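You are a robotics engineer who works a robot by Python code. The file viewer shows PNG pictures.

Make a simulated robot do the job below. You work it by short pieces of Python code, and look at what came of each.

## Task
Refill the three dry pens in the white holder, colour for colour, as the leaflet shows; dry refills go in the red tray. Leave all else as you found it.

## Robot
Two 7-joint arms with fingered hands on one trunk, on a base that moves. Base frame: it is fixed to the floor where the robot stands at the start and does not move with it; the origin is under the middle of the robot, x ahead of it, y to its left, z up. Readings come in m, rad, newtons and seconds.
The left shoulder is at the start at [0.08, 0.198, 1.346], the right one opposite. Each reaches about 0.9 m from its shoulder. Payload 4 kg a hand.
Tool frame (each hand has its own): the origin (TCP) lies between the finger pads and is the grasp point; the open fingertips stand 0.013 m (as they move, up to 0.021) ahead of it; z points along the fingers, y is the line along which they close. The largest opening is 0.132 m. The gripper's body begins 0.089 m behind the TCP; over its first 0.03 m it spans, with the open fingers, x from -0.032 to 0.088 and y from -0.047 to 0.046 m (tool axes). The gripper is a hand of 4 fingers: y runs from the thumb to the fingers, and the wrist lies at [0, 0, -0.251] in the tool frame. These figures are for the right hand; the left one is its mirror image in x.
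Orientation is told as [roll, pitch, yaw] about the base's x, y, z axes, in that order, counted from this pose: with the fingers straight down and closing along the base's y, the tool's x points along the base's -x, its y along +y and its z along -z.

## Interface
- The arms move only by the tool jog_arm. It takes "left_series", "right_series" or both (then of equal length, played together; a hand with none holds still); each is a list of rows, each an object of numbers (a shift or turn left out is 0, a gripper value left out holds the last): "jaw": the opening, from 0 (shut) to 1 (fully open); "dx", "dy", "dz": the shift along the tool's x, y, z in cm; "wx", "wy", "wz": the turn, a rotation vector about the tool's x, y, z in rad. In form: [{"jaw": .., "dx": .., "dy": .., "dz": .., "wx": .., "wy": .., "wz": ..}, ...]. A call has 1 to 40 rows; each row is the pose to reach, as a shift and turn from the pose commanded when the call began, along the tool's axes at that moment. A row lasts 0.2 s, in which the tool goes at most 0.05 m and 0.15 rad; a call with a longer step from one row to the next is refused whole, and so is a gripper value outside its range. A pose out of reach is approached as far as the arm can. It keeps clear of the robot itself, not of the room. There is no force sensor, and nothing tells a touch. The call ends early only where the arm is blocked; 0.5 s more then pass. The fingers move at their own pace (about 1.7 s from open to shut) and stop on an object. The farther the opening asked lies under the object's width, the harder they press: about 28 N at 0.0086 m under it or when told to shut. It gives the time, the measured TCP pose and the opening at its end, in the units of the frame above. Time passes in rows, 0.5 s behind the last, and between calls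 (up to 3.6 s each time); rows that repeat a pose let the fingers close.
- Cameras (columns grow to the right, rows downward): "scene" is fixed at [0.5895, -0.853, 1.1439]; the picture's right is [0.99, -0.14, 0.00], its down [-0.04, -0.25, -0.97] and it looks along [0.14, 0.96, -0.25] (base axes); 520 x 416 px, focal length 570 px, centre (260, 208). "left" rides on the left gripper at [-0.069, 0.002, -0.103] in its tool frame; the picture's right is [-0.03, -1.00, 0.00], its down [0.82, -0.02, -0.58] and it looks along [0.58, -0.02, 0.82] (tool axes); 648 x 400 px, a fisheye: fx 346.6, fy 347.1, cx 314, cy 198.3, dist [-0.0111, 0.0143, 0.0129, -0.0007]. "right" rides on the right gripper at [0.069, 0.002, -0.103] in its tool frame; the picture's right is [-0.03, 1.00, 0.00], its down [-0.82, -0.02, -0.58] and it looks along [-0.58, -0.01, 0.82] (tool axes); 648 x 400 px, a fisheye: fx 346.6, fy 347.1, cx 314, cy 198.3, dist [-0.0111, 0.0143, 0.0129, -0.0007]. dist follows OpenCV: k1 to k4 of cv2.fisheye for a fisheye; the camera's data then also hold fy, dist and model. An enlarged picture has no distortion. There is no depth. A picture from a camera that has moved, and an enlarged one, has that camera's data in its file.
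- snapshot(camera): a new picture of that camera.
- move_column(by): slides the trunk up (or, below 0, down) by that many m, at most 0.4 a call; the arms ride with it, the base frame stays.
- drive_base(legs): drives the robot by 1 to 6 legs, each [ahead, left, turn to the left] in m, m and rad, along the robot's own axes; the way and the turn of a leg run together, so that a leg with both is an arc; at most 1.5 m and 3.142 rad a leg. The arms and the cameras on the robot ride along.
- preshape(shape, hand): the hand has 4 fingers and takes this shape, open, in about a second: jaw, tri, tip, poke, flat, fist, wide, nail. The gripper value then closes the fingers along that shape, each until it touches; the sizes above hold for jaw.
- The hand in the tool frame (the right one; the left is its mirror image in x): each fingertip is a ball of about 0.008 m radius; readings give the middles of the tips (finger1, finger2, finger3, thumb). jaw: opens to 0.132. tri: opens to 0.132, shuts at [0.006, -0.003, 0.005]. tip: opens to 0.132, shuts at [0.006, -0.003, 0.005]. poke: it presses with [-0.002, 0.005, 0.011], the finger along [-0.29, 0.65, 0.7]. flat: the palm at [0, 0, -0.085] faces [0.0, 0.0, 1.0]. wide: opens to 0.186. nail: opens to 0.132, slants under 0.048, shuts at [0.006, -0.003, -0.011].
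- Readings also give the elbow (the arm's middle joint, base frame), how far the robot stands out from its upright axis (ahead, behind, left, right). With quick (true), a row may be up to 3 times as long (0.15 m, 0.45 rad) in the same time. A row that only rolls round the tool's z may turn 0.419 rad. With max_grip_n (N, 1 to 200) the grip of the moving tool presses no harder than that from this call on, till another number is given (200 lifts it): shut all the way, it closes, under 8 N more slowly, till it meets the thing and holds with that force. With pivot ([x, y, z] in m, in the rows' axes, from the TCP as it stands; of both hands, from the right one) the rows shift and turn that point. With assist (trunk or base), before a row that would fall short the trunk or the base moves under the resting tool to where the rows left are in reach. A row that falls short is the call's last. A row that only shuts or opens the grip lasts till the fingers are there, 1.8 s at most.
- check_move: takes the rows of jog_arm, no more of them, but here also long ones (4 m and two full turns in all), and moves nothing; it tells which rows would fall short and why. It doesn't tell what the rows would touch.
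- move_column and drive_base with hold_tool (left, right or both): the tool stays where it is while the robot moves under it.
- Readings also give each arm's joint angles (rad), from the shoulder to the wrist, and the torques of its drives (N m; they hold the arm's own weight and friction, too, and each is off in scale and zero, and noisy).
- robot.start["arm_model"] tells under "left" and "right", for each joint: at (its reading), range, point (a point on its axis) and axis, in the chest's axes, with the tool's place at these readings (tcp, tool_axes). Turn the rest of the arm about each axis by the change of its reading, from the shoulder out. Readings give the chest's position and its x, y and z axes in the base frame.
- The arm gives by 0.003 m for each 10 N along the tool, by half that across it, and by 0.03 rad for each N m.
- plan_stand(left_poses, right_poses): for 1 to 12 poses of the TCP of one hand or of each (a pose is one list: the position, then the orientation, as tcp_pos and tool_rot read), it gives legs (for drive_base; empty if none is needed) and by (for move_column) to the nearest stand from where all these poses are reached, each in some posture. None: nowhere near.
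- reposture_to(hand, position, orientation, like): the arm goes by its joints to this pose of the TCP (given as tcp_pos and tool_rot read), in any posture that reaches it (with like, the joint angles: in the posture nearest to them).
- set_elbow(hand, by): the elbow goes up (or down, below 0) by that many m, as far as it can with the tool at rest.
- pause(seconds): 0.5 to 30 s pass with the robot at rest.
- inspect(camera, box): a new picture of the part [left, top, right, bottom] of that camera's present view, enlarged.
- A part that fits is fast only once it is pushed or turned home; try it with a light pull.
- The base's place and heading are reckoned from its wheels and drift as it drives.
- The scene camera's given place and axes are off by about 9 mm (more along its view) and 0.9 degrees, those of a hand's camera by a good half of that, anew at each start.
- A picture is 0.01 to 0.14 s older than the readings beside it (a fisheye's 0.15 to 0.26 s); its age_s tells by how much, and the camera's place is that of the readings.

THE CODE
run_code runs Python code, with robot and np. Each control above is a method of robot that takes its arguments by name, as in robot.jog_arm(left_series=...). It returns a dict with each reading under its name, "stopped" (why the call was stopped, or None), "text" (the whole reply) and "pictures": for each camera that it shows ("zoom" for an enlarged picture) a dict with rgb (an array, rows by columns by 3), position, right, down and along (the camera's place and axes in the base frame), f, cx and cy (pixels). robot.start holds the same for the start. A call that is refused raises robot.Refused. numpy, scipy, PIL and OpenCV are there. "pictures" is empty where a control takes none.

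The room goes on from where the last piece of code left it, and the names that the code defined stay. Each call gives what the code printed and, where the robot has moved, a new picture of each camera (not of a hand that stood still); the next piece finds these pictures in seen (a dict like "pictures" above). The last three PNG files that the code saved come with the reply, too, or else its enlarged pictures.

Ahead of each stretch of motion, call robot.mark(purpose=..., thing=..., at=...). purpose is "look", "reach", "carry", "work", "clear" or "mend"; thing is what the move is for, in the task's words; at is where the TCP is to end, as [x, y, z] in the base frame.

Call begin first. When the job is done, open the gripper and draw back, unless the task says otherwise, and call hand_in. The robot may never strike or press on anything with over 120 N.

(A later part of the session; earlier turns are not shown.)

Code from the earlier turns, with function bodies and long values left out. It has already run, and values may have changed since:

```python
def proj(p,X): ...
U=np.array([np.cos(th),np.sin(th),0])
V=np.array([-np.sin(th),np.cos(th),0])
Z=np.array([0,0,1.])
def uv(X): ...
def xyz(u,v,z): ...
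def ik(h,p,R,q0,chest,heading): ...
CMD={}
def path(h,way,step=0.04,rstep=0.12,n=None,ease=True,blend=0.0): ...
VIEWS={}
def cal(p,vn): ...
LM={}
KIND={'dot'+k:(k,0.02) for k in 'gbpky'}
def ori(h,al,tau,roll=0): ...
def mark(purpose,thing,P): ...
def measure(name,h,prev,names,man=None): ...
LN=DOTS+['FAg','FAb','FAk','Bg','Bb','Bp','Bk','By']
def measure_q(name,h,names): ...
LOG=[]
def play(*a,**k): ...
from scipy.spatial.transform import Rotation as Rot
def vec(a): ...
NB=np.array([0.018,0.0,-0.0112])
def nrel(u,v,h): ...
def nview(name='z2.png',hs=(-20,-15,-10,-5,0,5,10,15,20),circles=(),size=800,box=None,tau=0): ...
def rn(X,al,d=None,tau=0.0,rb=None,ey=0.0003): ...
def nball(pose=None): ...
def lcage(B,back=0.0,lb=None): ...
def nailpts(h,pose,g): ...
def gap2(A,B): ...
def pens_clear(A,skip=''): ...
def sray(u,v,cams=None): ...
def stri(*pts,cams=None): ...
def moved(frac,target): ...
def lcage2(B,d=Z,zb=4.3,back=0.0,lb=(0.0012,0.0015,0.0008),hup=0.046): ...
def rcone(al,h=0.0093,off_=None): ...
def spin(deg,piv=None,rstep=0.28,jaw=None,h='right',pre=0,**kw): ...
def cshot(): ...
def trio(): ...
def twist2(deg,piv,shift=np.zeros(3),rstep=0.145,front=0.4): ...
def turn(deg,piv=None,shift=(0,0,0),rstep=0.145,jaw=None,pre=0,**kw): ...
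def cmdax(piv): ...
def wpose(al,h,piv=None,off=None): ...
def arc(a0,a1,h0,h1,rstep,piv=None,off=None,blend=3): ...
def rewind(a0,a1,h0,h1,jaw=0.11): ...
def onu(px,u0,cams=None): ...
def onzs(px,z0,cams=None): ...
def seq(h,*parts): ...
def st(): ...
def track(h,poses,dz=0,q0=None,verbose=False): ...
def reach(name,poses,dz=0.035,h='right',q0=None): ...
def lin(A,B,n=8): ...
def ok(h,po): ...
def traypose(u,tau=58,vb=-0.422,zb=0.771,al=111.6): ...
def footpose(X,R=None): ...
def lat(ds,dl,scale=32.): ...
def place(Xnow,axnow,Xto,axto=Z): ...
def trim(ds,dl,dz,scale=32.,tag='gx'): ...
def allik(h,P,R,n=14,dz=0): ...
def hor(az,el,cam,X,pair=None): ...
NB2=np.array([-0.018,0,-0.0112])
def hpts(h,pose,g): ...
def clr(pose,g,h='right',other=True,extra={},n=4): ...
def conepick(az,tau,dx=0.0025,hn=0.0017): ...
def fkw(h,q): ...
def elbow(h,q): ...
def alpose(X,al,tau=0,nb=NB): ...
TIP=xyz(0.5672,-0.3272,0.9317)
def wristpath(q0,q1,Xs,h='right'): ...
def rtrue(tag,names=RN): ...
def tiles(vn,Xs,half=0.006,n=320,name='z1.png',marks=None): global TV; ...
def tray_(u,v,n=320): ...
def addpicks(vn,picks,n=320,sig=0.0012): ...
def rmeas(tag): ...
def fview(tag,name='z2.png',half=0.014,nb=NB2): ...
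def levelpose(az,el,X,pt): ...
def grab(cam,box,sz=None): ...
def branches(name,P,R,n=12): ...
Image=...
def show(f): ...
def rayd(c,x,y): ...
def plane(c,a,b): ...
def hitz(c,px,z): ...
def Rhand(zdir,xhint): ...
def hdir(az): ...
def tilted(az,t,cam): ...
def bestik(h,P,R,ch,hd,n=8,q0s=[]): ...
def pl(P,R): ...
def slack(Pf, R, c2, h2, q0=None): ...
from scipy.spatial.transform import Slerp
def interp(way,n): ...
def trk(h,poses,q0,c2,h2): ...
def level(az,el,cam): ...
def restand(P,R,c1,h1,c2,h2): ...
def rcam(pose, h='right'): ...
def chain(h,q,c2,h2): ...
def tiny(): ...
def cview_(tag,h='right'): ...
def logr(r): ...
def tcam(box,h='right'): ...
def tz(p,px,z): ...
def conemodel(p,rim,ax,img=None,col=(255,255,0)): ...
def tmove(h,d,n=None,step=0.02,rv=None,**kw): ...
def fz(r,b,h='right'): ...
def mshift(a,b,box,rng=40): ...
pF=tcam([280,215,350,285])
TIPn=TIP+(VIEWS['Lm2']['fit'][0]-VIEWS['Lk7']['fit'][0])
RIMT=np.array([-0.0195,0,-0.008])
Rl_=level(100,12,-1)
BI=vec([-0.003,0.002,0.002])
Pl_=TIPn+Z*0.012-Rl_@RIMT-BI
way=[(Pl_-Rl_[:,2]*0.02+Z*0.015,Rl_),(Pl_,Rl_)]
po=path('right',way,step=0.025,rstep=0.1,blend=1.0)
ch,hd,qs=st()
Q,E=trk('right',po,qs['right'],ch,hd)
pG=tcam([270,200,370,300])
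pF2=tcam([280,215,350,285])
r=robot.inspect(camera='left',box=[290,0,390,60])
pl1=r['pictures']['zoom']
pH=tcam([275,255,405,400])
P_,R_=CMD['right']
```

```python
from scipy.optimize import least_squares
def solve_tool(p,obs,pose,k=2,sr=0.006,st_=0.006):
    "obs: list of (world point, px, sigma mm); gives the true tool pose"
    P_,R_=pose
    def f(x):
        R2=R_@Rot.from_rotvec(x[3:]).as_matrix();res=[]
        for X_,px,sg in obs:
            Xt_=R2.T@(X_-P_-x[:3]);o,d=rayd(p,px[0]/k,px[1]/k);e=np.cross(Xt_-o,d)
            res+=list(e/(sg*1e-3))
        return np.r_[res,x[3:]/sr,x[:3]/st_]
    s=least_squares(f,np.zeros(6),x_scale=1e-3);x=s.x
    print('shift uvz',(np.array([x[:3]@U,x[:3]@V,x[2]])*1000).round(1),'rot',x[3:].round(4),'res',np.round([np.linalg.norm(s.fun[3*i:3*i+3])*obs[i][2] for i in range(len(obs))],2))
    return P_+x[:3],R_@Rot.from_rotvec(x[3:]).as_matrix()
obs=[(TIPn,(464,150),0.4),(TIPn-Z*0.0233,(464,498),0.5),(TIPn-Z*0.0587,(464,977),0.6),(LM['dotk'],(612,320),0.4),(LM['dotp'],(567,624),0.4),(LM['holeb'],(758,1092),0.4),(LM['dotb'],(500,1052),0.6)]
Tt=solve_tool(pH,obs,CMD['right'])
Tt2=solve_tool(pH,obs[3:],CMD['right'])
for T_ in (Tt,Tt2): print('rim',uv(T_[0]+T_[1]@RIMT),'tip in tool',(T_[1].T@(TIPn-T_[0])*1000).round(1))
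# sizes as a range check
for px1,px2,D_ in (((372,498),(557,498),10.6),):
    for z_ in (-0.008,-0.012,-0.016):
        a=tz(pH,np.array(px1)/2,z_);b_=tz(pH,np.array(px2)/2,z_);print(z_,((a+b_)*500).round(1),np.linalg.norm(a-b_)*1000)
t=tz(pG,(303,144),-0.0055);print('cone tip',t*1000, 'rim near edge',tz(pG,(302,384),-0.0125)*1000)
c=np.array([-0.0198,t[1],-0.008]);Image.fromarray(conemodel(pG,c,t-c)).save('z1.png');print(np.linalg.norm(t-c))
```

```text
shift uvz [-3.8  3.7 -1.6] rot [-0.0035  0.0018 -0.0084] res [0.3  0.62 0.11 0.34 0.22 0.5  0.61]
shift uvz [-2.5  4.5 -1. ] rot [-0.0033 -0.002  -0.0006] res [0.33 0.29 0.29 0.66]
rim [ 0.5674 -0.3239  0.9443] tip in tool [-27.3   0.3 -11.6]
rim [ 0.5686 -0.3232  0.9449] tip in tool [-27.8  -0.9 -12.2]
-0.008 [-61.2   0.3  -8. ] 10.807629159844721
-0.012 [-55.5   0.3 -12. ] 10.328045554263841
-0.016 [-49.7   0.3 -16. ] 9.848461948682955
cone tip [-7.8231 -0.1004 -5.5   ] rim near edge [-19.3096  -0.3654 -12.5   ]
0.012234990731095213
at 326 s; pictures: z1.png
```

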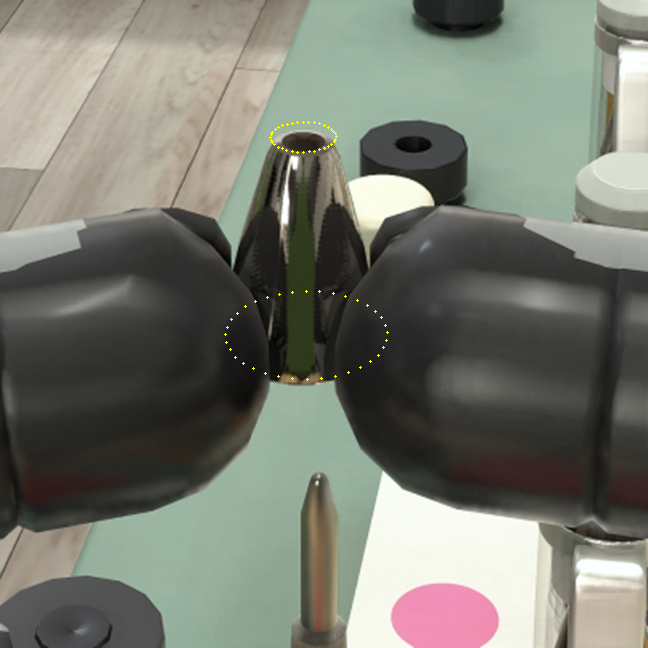

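```python
P_,R_=CMD['right'];d1=vec([0.0008,-0.0017,0])
po=[(P_+d1*0.6-Z*0.001,R_),(P_+d1-Z*0.004,R_),(P_+d1-Z*0.008,R_),(P_+d1-Z*0.012,R_),(P_+d1-Z*0.015,R_),(P_+d1-Z*0.016,R_),(P_+d1-Z*0.016,R_)]
mark('carry','green pen cone',po[-1][0])
r=play(right=po)
pG=tcam([270,200,370,300])
r=robot.inspect(camera='left',box=[290,0,390,60]);pl1=r['pictures']['zoom']
Image.fromarray(np.hstack([pG['rgb'],pl1['rgb']])).save('z1.png')
```

```text
right t 327.8 uvz [ 0.5658 -0.3219  0.9509] err mm(uvz) [-5.4  3.8  0.3] rot err [-0.002 -0.008 -0.004] gap 0.0011
  tips [[0.0185, 0.0055, -0.0103], [-0.0187, 0.0099, -0.0114], [-0.0182, -0.0106, -0.0112], [0.018, -0.0073, -0.0112]] 
  q [-0.105, -0.14, 0.78, 0.319, 2.464, -2.196, 0.178] chest [0.3292, -0.2918, 1.3843]
at 328 s; pictures: scene, right, z1.png
```

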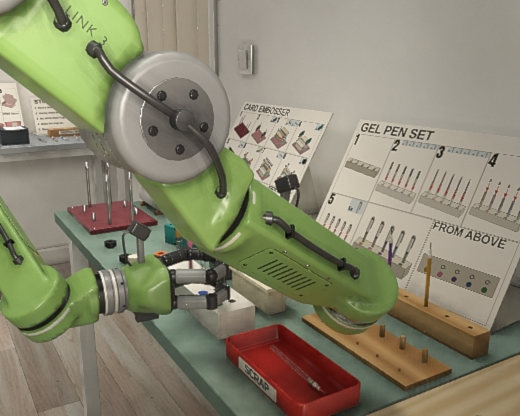

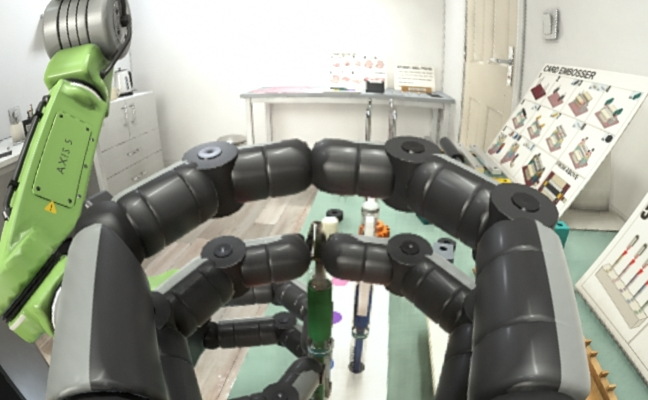

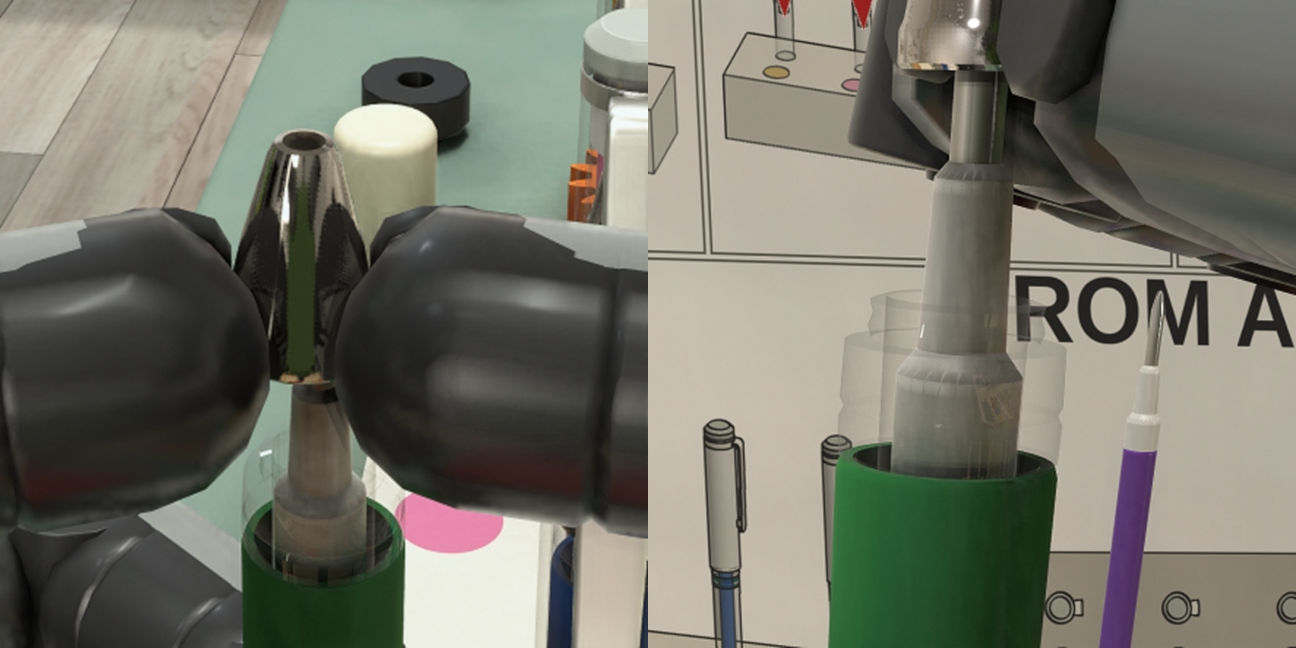

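```python
P_,R_=CMD['right'];d1=vec([0.0008,0.0008,0])
po=[(P_+d1-Z*0.001,R_),(P_+d1-Z*0.003,R_),(P_+d1-Z*0.003,R_)]
mark('clear','green pen cone',po[-1][0])
r=play(right=po+[po[-1]],rjaw=[0,0,0,0.2])
pG=tcam([270,200,370,300])
r=robot.inspect(camera='left',box=[290,0,390,60]);pl1=r['pictures']['zoom']
Image.fromarray(np.hstack([pG['rgb'],pl1['rgb']])).save('z1.png')
```

```text
right t 329.5 uvz [ 0.5658 -0.321   0.9483] err mm(uvz) [-6.2  3.8  0.7] rot err [-0.002 -0.007 -0.006] gap 0.0245
  tips [[0.018, 0.0215, -0.0111], [-0.0181, 0.0218, -0.0112], [-0.0177, -0.0211, -0.0112], [0.0182, -0.022, -0.0113]] 
  q [-0.108, -0.129, 0.77, 0.314, 2.461, -2.19, 0.169] chest [0.3291, -0.2918, 1.3842]
at 330 s; pictures: scene, right, z1.png
```

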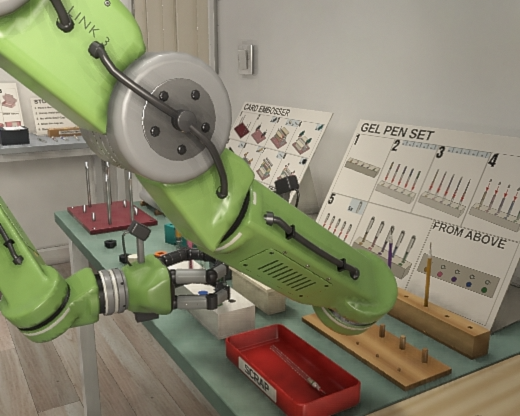

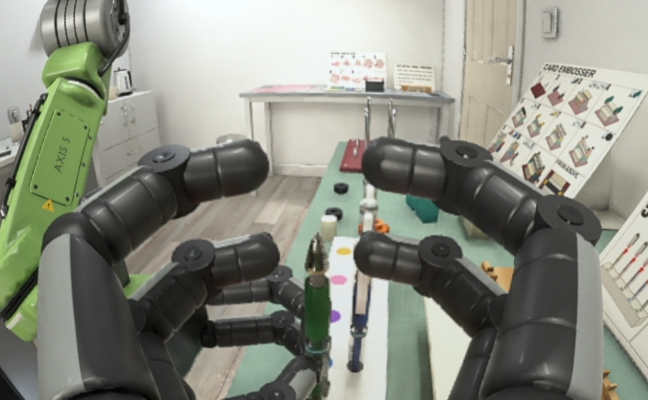

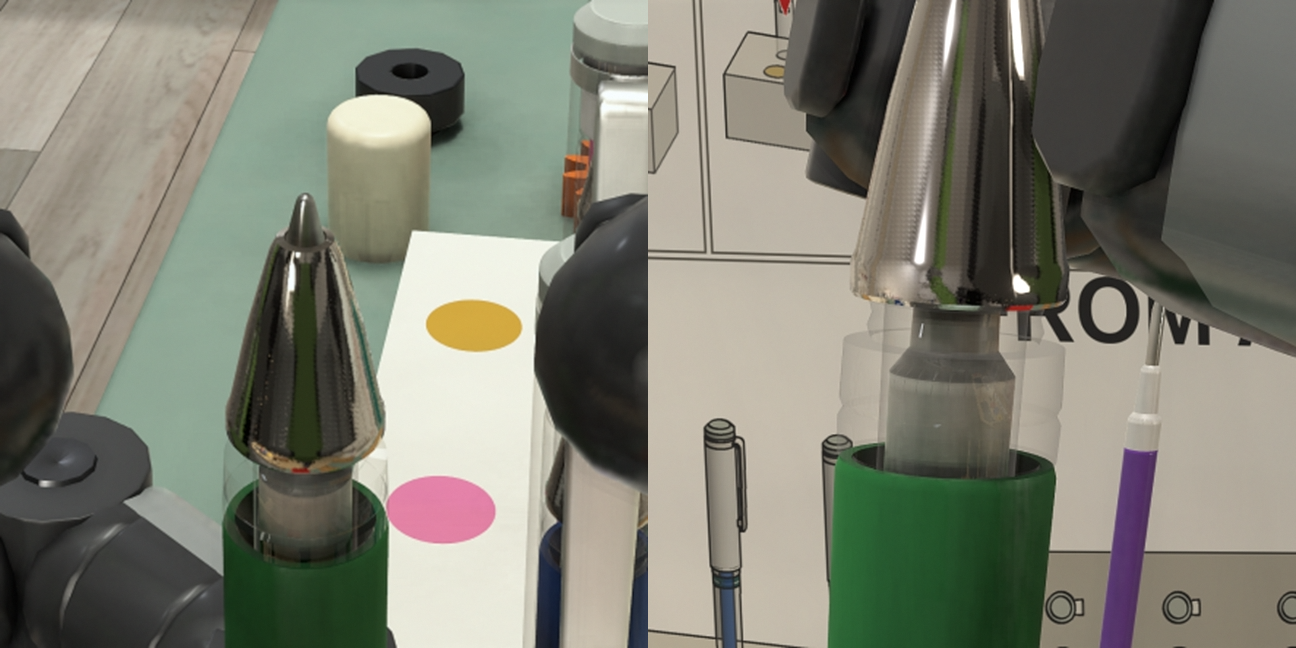

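```python
print(ori('right',111.6,0).round(2), ori('right',111.6,55).round(2))
ch,hd,qs=st()
def vert(caz,t=0,taz=None):
    "fingers down; camera on the side caz (deg from u); fingers tilted by t toward taz (default: the camera side)"
    R_=Rhand(-Z,hdir(caz));taz=caz if taz is None else taz
    return Rot.from_rotvec(np.cross(-Z,hdir(taz))*np.radians(t)).as_matrix()@R_
def at(X_,R_,nb=NB): return (X_-R_@nb,R_)
keys={'cap table':at(xyz(0.70,-0.17,0.769),vert(109),NB2),'cap level az90':at(xyz(0.567,-0.327,0.94),level(90,0,-1),NB2),'cap level az75':at(xyz(0.567,-0.327,0.94),level(75,0,-1),NB2),
 'screw':at(xyz(0.567,-0.327,0.922),vert(90)),'refill up':at(xyz(0.567,-0.327,1.05),vert(90)),'rack y':at(xyz(0.8255,-0.473,0.8765),vert(90)),'rack p up':at(xyz(0.8255,-0.3935,0.93),vert(90)),
 'yellow':at(xyz(0.586,-0.123,0.89),vert(90,20),NB2),'tray':at(xyz(0.575,-0.52,0.84),vert(90,55)),'pin':at(xyz(0.699,-0.4325,0.776),vert(90))}
qv=np.array([0.3,0.0,0.9,0.6,1.1,-2.3,0.3])
for dv in (0.10,0.15,0.205):
    c2=ch+vec([0,dv,0]);print('dv',dv,'left',ik('left',*CMD['left'],qs['left'],c2,hd)[0].round(2))
    for k,(P_,R_) in keys.items():
        q,e=ik('right',P_,R_,qs['right'] if 'level' in k else qv,c2,hd)
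        print('  ',k,q.round(2),round(e*1000,1),'slack',round(slack(P_,R_,c2,hd)[0]*1000))
tiny()
```

```text
[[ 0.37 -0.93  0.  ]
 [-0.93 -0.37  0.  ]
 [ 0.    0.   -1.  ]] [[ 0.21 -0.93 -0.3 ]
 [-0.53 -0.37  0.76]
 [-0.82  0.   -0.57]]
dv 0.1 left [-1.35 -0.17  0.02  1.14  0.95  1.61  0.13]
   cap table [-0.7   0.96 -0.21  0.33  0.35 -1.25  0.69] 9.8 slack 8
   cap level az90 [ 0.22 -0.5   1.09  0.56  2.28 -2.26  0.37] 0.0 slack 120
   cap level az75 [ 0.26 -0.74  1.09  0.8   2.19 -1.94  0.21] 0.0 slack 120
   screw [-0.49 -0.65  1.26  1.17  0.79 -2.23  1.26] 0.0 slack 120
   refill up [-0.49 -0.75  1.66  1.12  1.2  -2.76  1.66] 0.0 slack 120
   rack y [-0.03  0.59  0.42  0.45  0.54 -1.76  0.54] 0.0 slack 48
   rack p up [-0.17  0.54  0.58  0.46  0.63 -1.94  0.77] 0.0 slack 62
   yellow [-0.79 -0.13  0.98  0.78  0.76 -1.68  1.26] 0.0 slack 120
   tray [ 0.63 -0.12  0.82  0.48  1.57 -2.3   0.12] 0.0 slack 87
   pin [-0.12  0.01  0.67  0.7   0.5  -1.65  0.59] 0.0 slack 87
dv 0.15 left [-1.39 -0.01  0.    0.99  0.95  1.65  0.11]
   cap table [-0.63  0.61  0.19  0.4   0.4  -1.41  0.67] 0.0 slack 29
   cap level az90 [ 0.38 -0.44  1.13  0.41  2.37 -2.5   0.49] 0.0 slack 115
   cap level az75 [ 0.44 -0.68  1.11  0.71  2.26 -2.19  0.34] 0.0 slack 120
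   screw [-0.34 -0.72  1.24  1.27  0.81 -2.25  1.12] 0.0 slack 120
   refill up [-0.34 -0.84  1.66  1.22  1.23 -2.79  1.54] 0.0 slack 120
   rack y [ 0.06  0.61  0.4   0.45  0.54 -1.75  0.45] 0.0 slack 47
   rack p up [-0.08  0.51  0.61  0.48  0.64 -1.95  0.69] 0.0 slack 66
   yellow [-0.71 -0.28  1.05  0.9   0.81 -1.74  1.21] 0.0 slack 120
   tray [ 0.73  0.06  0.7   0.38  1.55 -2.35  0.07] 0.0 slack 70
   pin [-0.01  0.01  0.67  0.71  0.5  -1.66  0.48] 0.0 slack 88
dv 0.205 left [-1.42  0.22 -0.06  0.77  0.94  1.69  0.15]
   cap table [-0.53  0.35  0.42  0.5   0.44 -1.52  0.62] 0.0 slack 48
   cap level az90 [ 0.52 -0.29  1.23  0.05  2.43 -2.73  0.53] 0.0 slack 103
   cap level az75 [ 0.61 -0.58  1.16  0.53  2.35 -2.45  0.47] 0.0 slack 120
   screw [-0.17 -0.74  1.2   1.35  0.82 -2.27  0.96] 0.0 slack 120
   refill up [-0.17 -0.9   1.66  1.29  1.24 -2.8   1.38] 0.0 slack 120
   rack y [ 0.16  0.67  0.33  0.43  0.53 -1.72  0.34] 0.0 slack 41
   rack p up [ 0.02  0.51  0.6   0.49  0.64 -1.96  0.6 ] 0.0 slack 66
   yellow [-0.59 -0.42  1.1   1.01  0.86 -1.81  1.14] 0.0 slack 120
   tray [ 0.82  0.34  0.45  0.31  1.49 -2.37 -0.02] 0.0 slack 48
   pin [ 0.12  0.03  0.65  0.7   0.5  -1.65  0.35] 0.0 slack 85
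at 330 s; pictures: z0.png
```

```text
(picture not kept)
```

```python
P_,R_=CMD['right'];BI=vec([-0.003,0.004,-0.001])
SEAM=TIPn-Z*0.0178
hovp=at(SEAM+Z*0.045-BI,vert(180))
sl_=Slerp([0,1],Rot.from_matrix([R_,hovp[1]]))
def viaR(X_,t,nb=NB2): Rr_=sl_(t).as_matrix();return (X_-Rr_@nb,Rr_)
b0=P_+R_@NB2
way=[(P_-R_[:,2]*0.012+Z*0.018,R_),viaR(b0-R_[:,2]*0.025+Z*0.04,0.25),hovp]
po=path('right',way,step=0.03,rstep=0.135,blend=1.0)
def spikegap(p_,g):
    A_=hpts('right',p_,g);return A_
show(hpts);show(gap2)
ex={'pen':([0.5625,-0.331,0.8],[0.5735,-0.3205,0.936])}
print(len(po),[min(clr(p_,0.2,extra=ex).items(),key=lambda x:x[1]) for p_ in po])
print(ok('right',po));Q,E=trk('right',po,qs['right'],ch,hd);print(Q[::3].round(2),E.max());tiny()
```

```text
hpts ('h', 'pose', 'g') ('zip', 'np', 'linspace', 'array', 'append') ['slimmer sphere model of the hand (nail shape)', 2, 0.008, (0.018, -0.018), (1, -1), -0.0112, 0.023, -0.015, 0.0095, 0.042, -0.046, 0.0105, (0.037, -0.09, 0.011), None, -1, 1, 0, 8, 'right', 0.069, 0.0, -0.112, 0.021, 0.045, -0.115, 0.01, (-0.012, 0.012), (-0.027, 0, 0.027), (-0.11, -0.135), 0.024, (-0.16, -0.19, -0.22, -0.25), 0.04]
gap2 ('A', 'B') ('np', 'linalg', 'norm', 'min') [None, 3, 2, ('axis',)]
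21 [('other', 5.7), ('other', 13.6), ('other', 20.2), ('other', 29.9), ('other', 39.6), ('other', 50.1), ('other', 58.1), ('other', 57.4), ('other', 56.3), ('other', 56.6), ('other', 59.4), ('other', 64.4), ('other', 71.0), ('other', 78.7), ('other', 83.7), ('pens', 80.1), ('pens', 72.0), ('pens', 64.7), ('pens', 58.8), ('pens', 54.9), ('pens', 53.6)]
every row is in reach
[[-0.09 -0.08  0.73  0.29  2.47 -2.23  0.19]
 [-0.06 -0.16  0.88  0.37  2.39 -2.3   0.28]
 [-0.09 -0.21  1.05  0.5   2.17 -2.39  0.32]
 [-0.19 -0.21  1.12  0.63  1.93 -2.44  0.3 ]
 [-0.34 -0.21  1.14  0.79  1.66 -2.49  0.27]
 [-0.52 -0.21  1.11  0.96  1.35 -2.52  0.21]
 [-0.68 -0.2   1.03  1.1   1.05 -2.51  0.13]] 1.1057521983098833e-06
at 330 s; pictures: scene, z0.png
```

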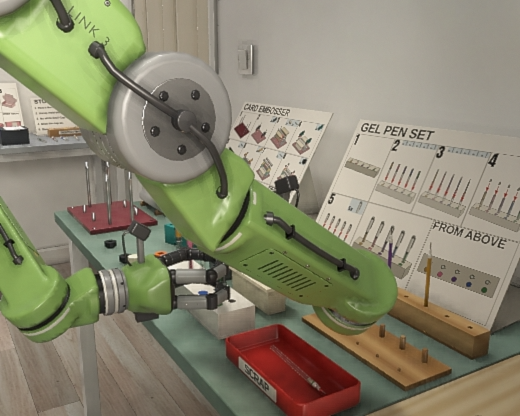

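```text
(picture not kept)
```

```python
def seggap(pose,g,A_,B_,rad,h='right'):
    S_=np.array(hpts(h,pose,g));C_=S_[:,:3];d=B_-A_;t=np.clip((C_-A_)@d/(d@d),0,1)
    return round(float((np.linalg.norm(C_-(A_+t[:,None]*d),axis=1)-S_[:,3]).min()-rad)*1000,1)
gaps=[seggap((p_[0]+BI,p_[1]),0.2,SEAM-Z*0.1,SEAM+Z*0.013,0.005) for p_ in po];print(gaps)
assert min(gaps)>5
mark('reach','green pen cone',hovp[0])
r=play(right=po)
b=dict(LOG[-1])
r=robot.drive_base(legs=[[-0.003,0.16,0.0]],hold_tool='both');logr(r)
print(r['stopped'],r['time'],r['robot x, y, heading'],r['chest position'])
for h in ('left','right'): print(h,(uv(np.array(r[h+'_tcp_pos']))-uv(np.array(b[h+'_tcp_pos'])))*1000,r[h+'_joint angles'],r[h+'_finger_gap'])
tiny()
```

```text
[73.1, 78.1, 82.2, 87.8, 92.9, 98.3, 99.8, 98.6, 97.0, 96.1, 95.8, 96.1, 96.9, 98.0, 99.2, 99.1, 99.2, 99.3, 99.5, 99.6, 99.6]
right t 334.9 uvz [ 0.5847 -0.3258  0.9543] err mm(uvz) [-4.4  3.9  1.5] rot err [-0.004 -0.001 -0.008] gap 0.0246
  tips [[0.018, 0.0215, -0.0111], [-0.0181, 0.0218, -0.0112], [-0.0177, -0.0211, -0.0112], [0.0182, -0.022, -0.0113]] 
  q [-0.733, -0.234, 1.075, 1.077, 0.963, -2.477, 0.11] chest [0.327, -0.2912, 1.3835]
None 339.2 [0.269, -0.1447, 0.355] [0.2725, -0.1422, 1.3835]
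left [0.1841 0.4649 0.1   ] [-1.4, -0.012, 0.024, 0.977, 0.949, 1.663, 0.105] 0.0059
right [ 0.2614 -0.4262 -0.2   ] [-0.358, -0.562, 1.127, 1.407, 1.042, -2.583, -0.185] 0.0246
at 339 s; pictures: scene, right, z0.png
```

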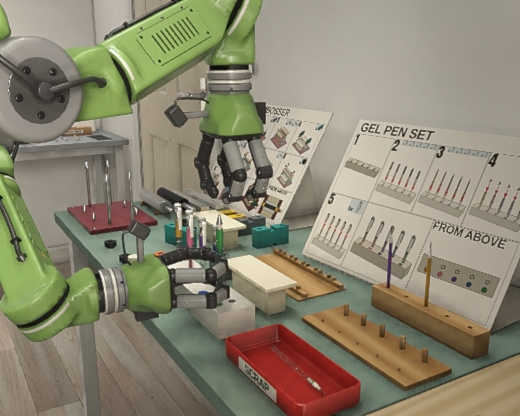

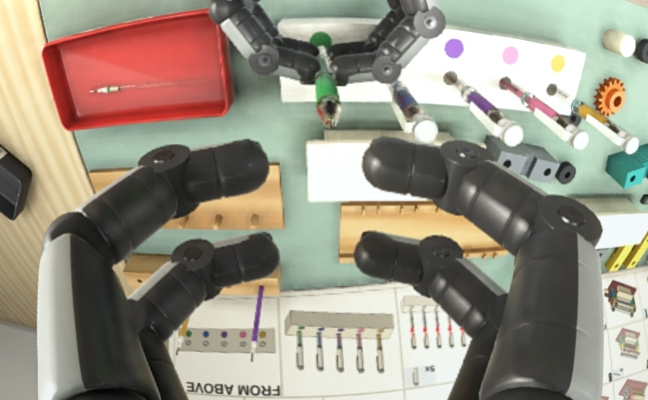

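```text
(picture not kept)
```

```python
def seggap(pose,g,A_,B_,rad,h='right'):
    S_=np.array(hpts(h,pose,g));C_=S_[:,:3];A_=uv(A_);d=uv(B_)-A_;t=np.clip((C_-A_)@d/(d@d),0,1)
    return round(float((np.linalg.norm(C_-(A_+t[:,None]*d),axis=1)-S_[:,3]).min()-rad)*1000,1)
print(seggap(CMD['right'],0.2,SEAM-Z*0.1,SEAM+Z*0.013,0.005))
measure_q('Lm3','left',LN);print('left true',uv(VIEWS['Lm3']['fit'][0]),'was',uv(VIEWS['Lk7']['fit'][0]),'cmd',uv(CMD['left'][0]))
print(Rot.from_matrix(VIEWS['Lm3']['fit'][1]@VIEWS['Lk7']['fit'][1].T).as_rotvec())
measure('Rm3','right',None,['dotp','dotk','doty','topb','topp','topk','peg1','peg5','Bk','By','Bp','gear'])
F_=VIEWS['Rm3']['fit'];print('right true-cmd',(uv(F_[0])-uv(CMD['right'][0]))*1000,Rot.from_matrix(F_[1]@CMD['right'][1].T).as_rotvec())
tiny()
```

```text
160.2
left true [ 0.5764 -0.3224  0.8498] was [ 0.5755 -0.3282  0.8456] cmd [ 0.5747 -0.3293  0.8489]
[-0.0012  0.0004 -0.0027]
Traceback (most recent call last):
  File "code251", line 7, in <module>
    measure('Rm3','right',None,['dotp','dotk','doty','topb','topp','topk','peg1','peg5','Bk','By','Bp','gear'])
    ~~~~~~~^^^^^^^^^^^^^^^^^^^^^^^^^^^^^^^^^^^^^^^^^^^^^^^^^^^^^^^^^^^^^^^^^^^^^^^^^^^^^^^^^^^^^^^^^^^^^^^^^^^^
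  File "code32", line 7, in measure
    auto(name,names);pnp(name);print('true pinch',uv(pinch(h,VIEWS[name]['fit'])),'minus cmd',(1e3*uv(pinch(h,VIEWS[name]['fit'])-pinch(h))).round(1))
    ~~~~^^^^^^^^^^^^
  File "code24", line 10, in auto
    kind,half=KIND[n];p=look(vn,LM[n],half*3)
              ~~~~^^^
KeyError: 'topb'
at 339 s; pictures: 3750_zoom.png, 3751_zoom.png, 3752_zoom.png
```

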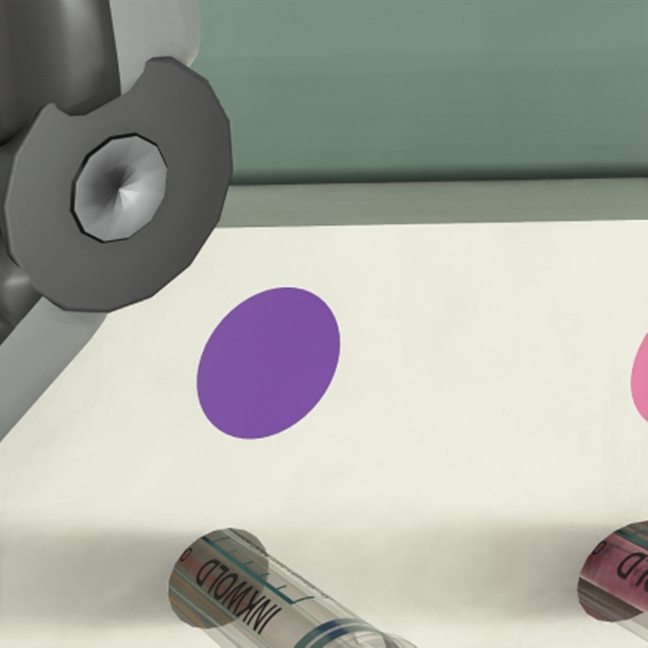

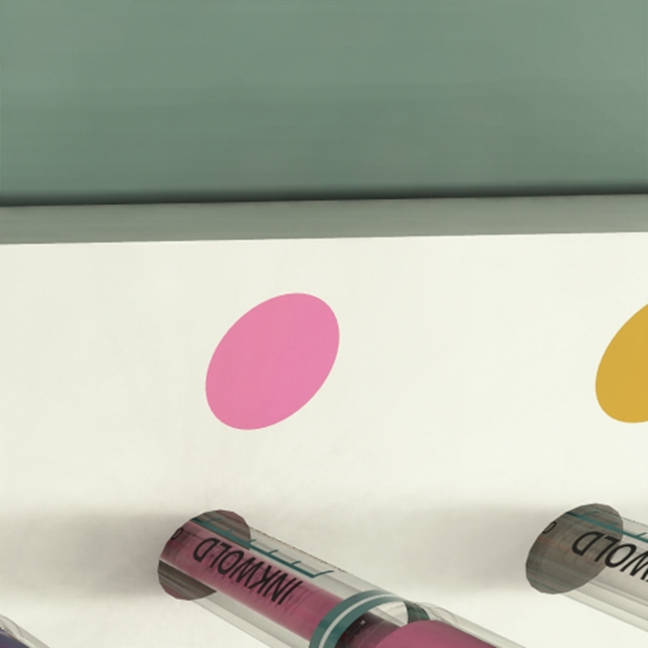

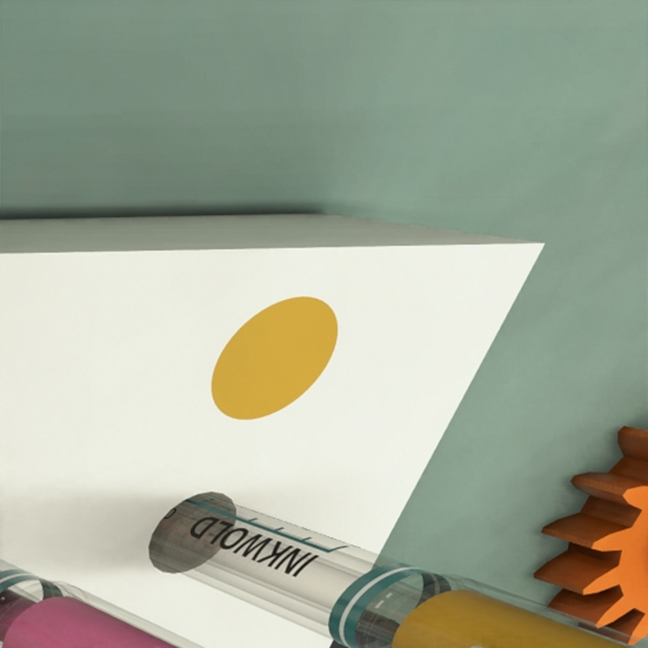

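```python
tiny()
print(KIND.keys(),LN)
S_=np.array(hpts('right',CMD['right'],0.2));print(S_.shape,S_[:3])
measure('Rm3','right',None,['dotp','dotk','doty','Bk','By','Bp','Bg'])
F_=VIEWS['Rm3']['fit'];print('right true-cmd',(uv(F_[0])-uv(CMD['right'][0]))*1000,Rot.from_matrix(F_[1]@CMD['right'][1].T).as_rotvec())
```

```text
dict_keys(['dotg', 'dotb', 'dotp', 'dotk', 'doty', 'r4', 'r5', 'w1', 'w2', 'gr1', 'gr2', 'teal', 'FAg', 'FAb', 'FAp', 'FAk', 'Bg', 'Bb', 'Bp', 'Bk', 'By']) ['dotg', 'dotb', 'dotp', 'dotk', 'doty', 'FAg', 'FAb', 'FAk', 'Bg', 'Bb', 'Bp', 'Bk', 'By']
(114, 4) [[0.6126 0.0042 0.964  0.008 ]
 [0.6114 0.0073 0.9646 0.0082]
 [0.6102 0.0103 0.9651 0.0084]]
Rm3 auto ['dotp', 'dotk', 'doty', 'Bk', 'By', 'Bp', 'Bg']
Rm3 e [-2.7  1.8 -0.  -0.3 -7.3 -0.5] sd [0.4 0.4 0.5 2.5 1.3 0.9] res {'dotp': 1.2, 'dotk': 0.6, 'doty': 0.9, 'Bk': 0.3, 'By': 0.1, 'Bp': 0.2, 'Bg': 0.3}
true pinch [ 0.5686 -0.327   0.9477] minus cmd [-1.8  2.7 -0.1]
right true-cmd [-1.8654  2.6654 -0.0149] [-0.0003 -0.0073 -0.0005]
at 339 s; pictures: z0.png
```

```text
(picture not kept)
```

```python
tiny()
dL=VIEWS['Lk7']['fit'][0]-VIEWS['Lm3']['fit'][0]
PL_,RL_=CMD['left']
pol=[(PL_+dL*np.array([f,f,g]),RL_) for f,g in ((0.3,0.1),(0.7,0.3),(1,0.6),(1,0.9),(1,1),(1,1),(1,1),(1,1))]
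BI=vec([-0.0019,0.0027,0.0]);CBt=xyz(0.567,-0.3272,0.914)
def wp(caz,h,off=np.zeros(3),nb=NB): return at(CBt+Z*h/1000-BI+off,vert(caz),nb)
po=path('right',[wp(180,25),wp(180,10.8)],n=7);po+=[po[-1]]
mark('reach','green pen cone',po[-1][0])
r=play(left=pol,right=po,rjaw=0.14)
def look2(tag,rbox=[265,105,375,215],lbox=[280,0,395,70],nb=NB):
    global pR,pL
    measure_q(tag,'left',LN);VIEWS[tag]['use']=False
    pR=tcam(rbox);pL=cal(robot.inspect(camera='left',box=lbox)['pictures']['zoom'],tag)
    Image.fromarray(np.hstack([pR['rgb'],pL['rgb']])).save('z1.png')
    print('left true',uv(VIEWS[tag]['fit'][0]))
look2('Lm4')
```

```text
left t 341.5 uvz [ 0.5751 -0.3274  0.8434] err mm(uvz) [ 1.2  7.7 -1.4] rot err [ 0.003 -0.002  0.001] gap 0.0059
  tips [[-0.0178, 0.0101, -0.0116], [0.0182, 0.0103, -0.0122], [0.0175, -0.0092, -0.0123], [-0.019, -0.0102, -0.0124]] 
  q [-1.403, 0.03, 0.009, 0.925, 0.944, 1.672, 0.127] chest [0.2723, -0.1424, 1.3835]
right t 341.5 uvz [ 0.5832 -0.3263  0.9146] err mm(uvz) [-3.7  3.6  1. ] rot err [-0.001 -0.01  -0.003] gap 0.0183
  tips [[0.0174, 0.0173, -0.0105], [-0.0185, 0.0171, -0.011], [-0.0182, -0.0173, -0.0114], [0.0183, -0.0173, -0.0113]] 
  q [-0.361, -0.513, 0.969, 1.443, 0.92, -2.426, -0.302] chest [0.2723, -0.1424, 1.3835]
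left true [ 0.5758 -0.3304  0.8462]
at 342 s; pictures: scene, right, left, z0.png, z1.png
```

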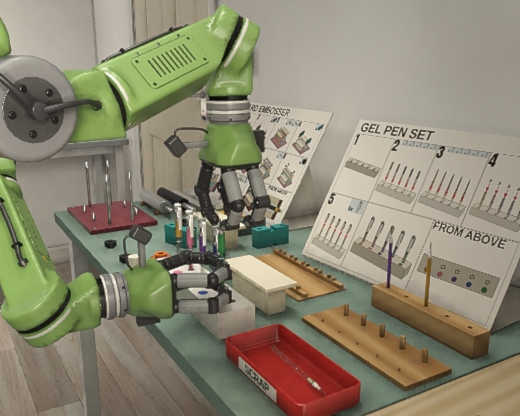

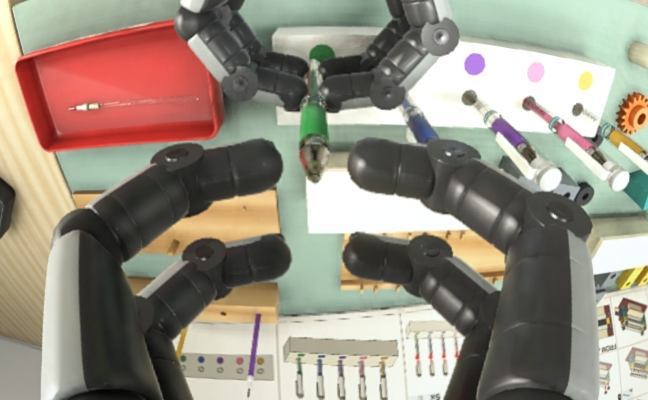

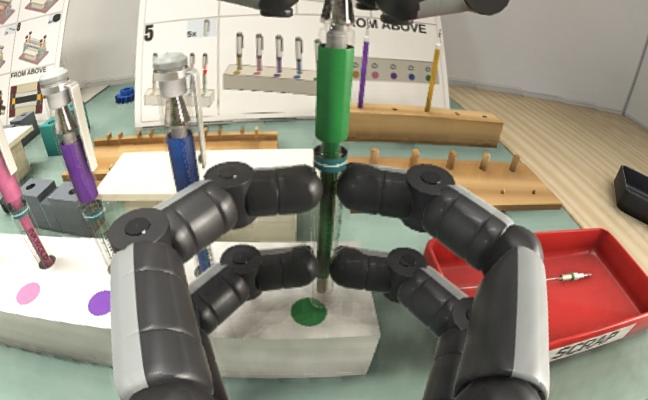

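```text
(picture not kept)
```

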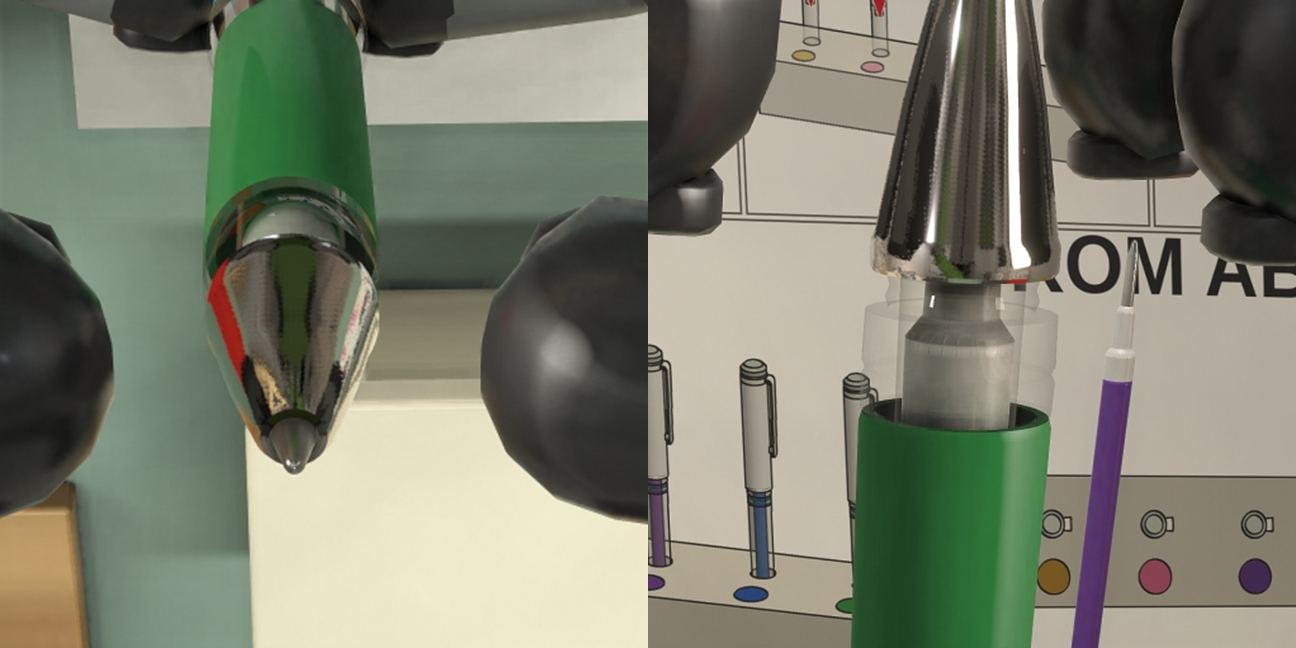

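```python
print('tip',tz(pR,(293,463),-0.0178)*1000,'rim',tz(pR,(293,308),-0.002)*1000,'top',tz(pR,(294,435),-0.0147)*1000)
print('balls',tz(pR,(113,368),-0.011)*1000,tz(pR,(481,362),-0.011)*1000)
r=robot.inspect(camera='scene',box=[195,185,265,255]);pS=cal(r['pictures']['zoom'],'S');Image.fromarray(pS['rgb']).save('z1.png')
print(proj(pS,CBt),proj(pS,CBt+Z*0.0178))
```

```text
tip [ 16.5229  -0.4297 -17.8   ] rim [16.4858 -0.4055 -2.    ] top [ 16.186   -0.3811 -14.7   ]
balls [ 18.0552  -9.5247 -11.    ] [ 18.0512   9.1268 -11.    ]
[203.5777 263.6237] [202.1668 190.5288]
at 342 s; pictures: z1.png
```

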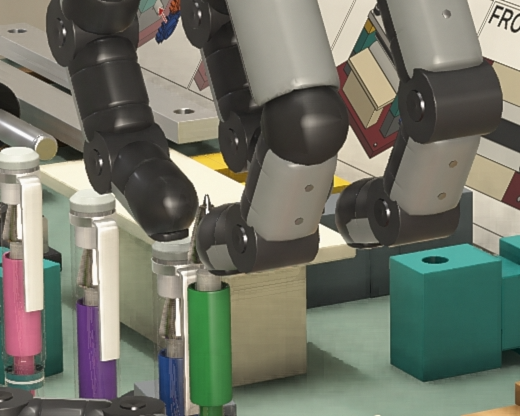

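```python
BI=BI-vec([0.0014,-0.0002,0])
H=10.0
po=[wp(180,H)]*3
mark('reach','green pen cone',po[-1][0])
r=play(right=po)
pR0=tcam([265,105,375,215])
r=play(right=[po[-1]],rjaw=0.0,max_grip_n=12);r=robot.pause(seconds=0.5);logr(r);print(r['right_fingertips'],r['right_joint torques'])
look2('Lm5')
Image.fromarray(np.hstack([pR0['rgb'],pR['rgb'],pL['rgb']])).save('z1.png')
```

```text
right t 342.2 uvz [ 0.5853 -0.3259  0.9148] err mm(uvz) [-3.   4.2  2. ] rot err [-0.001 -0.01  -0.003] gap 0.0183
  tips [[0.0174, 0.0173, -0.0105], [-0.0185, 0.0171, -0.011], [-0.0182, -0.0173, -0.0114], [0.0183, -0.0173, -0.0113]] 
  q [-0.361, -0.508, 0.967, 1.438, 0.918, -2.424, -0.304] chest [0.2723, -0.1423, 1.3835]
right t 343.5 uvz [ 0.5851 -0.3258  0.915 ] err mm(uvz) [-3.2  4.3  2.2] rot err [-0.001 -0.01  -0.003] gap 0.002
  tips [[0.018, 0.0081, -0.0113], [-0.0182, 0.0061, -0.0124], [-0.0187, -0.0063, -0.0121], [0.0187, -0.0108, -0.0108]] 
  q [-0.361, -0.508, 0.967, 1.438, 0.92, -2.424, -0.304] chest [0.2722, -0.1423, 1.3835]
[[0.0182, 0.0083, -0.0098], [-0.0182, 0.0061, -0.0124], [-0.0187, -0.0063, -0.0121], [0.0187, -0.0108, -0.0108]] [0.74, 4.77, 9.53, 4.92, 0.11, 0.02, 0.17]
left true [ 0.5758 -0.3304  0.8462]
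at 344 s; pictures: scene, right, z1.png
```

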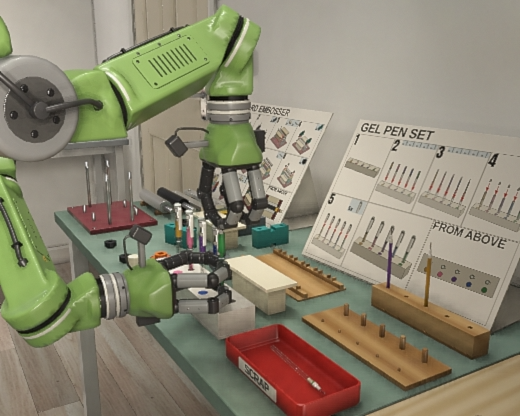

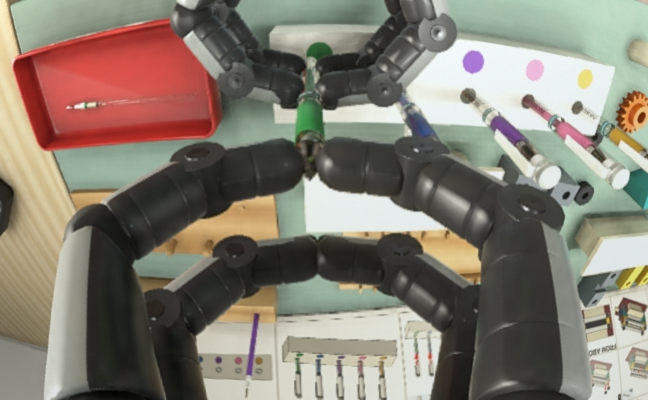

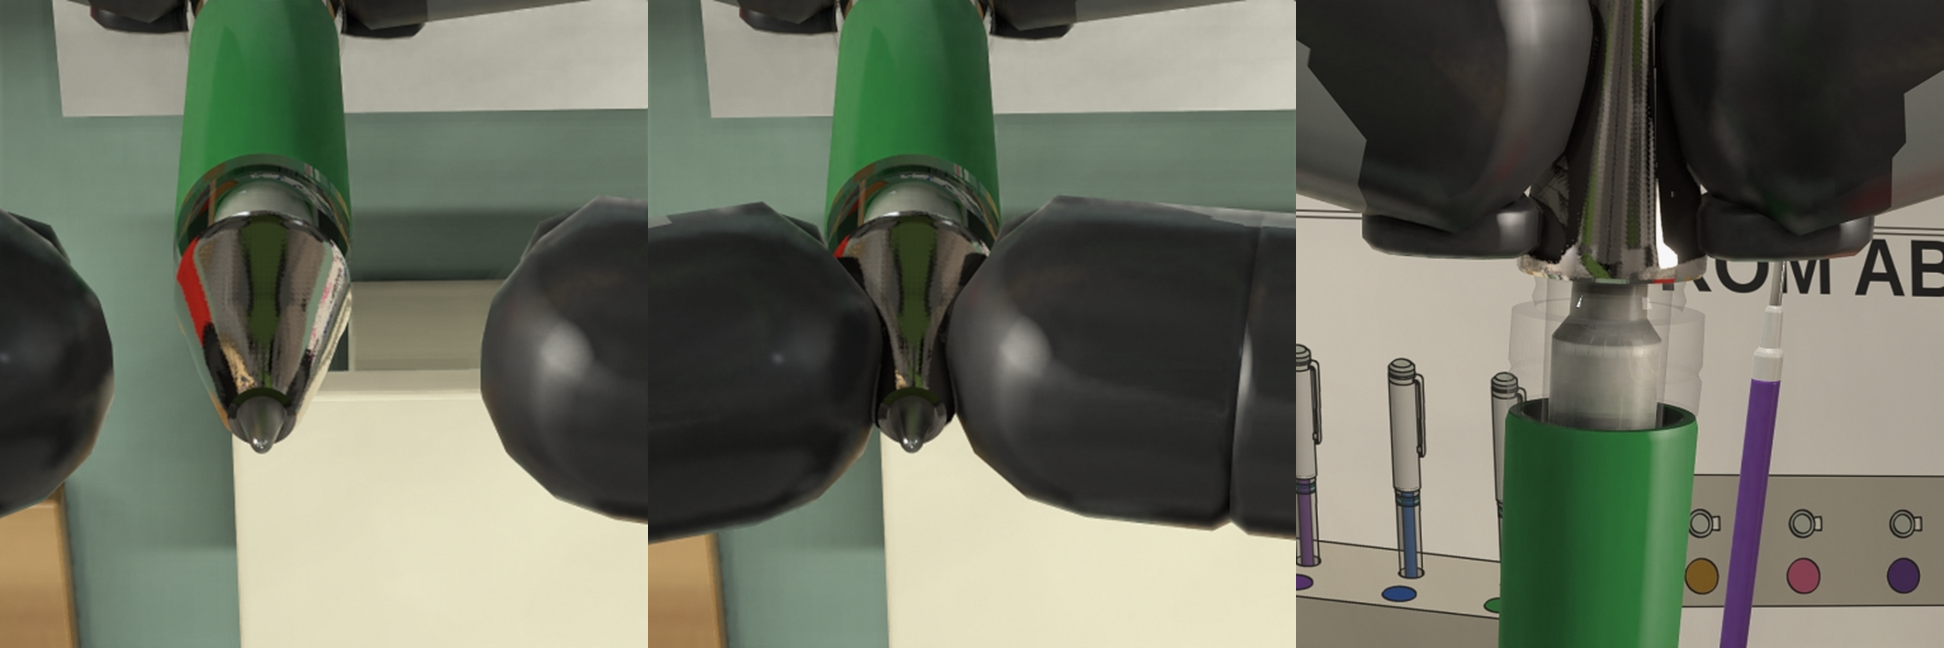

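```python
def stroke(a0,a1,h0,h1,rstep=0.14,d_off=np.zeros(3),**kw):
    "turn from camera azimuth a0 to a1; the offset d_off is blended in over the first rows and kept"
    global BI
    n=int(np.ceil(abs(np.radians(a1-a0))/rstep))+1
    w=np.r_[0.5,np.ones(n-2),0.5];s=np.cumsum(w)/w.sum()
    po=[wp(a0+(a1-a0)*t,h0+(h1-h0)*min(1,t*1.0),d_off*min(1,(i+1)/3)) for i,t in enumerate(s)]
    BI=BI-d_off
    out=None
    for i in range(0,len(po),40): out=play(right=po[i:i+40],**kw)
    return out
mark('work','green pen cone',wp(-8,9)[0])
r=stroke(180,-5,9.7,8.9,d_off=vec([0,-0.0006,0]))
print(r['right_joint torques'])
look2('Lm6')
```

```text
right t 349.4 uvz [ 0.5483 -0.3256  0.9138] err mm(uvz) [-4.   3.5  2.1] rot err [-0.002 -0.014 -0.007] gap 0.0009
  tips [[0.0183, 0.0077, -0.0105], [-0.0182, 0.0061, -0.0124], [-0.0187, -0.0063, -0.0121], [0.019, -0.0112, -0.011]] 
  q [-0.401, -0.929, 1.484, 1.155, 0.71, -2.107, 2.765] chest [0.2718, -0.1433, 1.382]
[0.21, 1.4, 8.36, 4.17, 0.4, 0.37, 0.19]
left true [ 0.5754 -0.33    0.8465]
at 349 s; pictures: scene, right, left, z1.png
```

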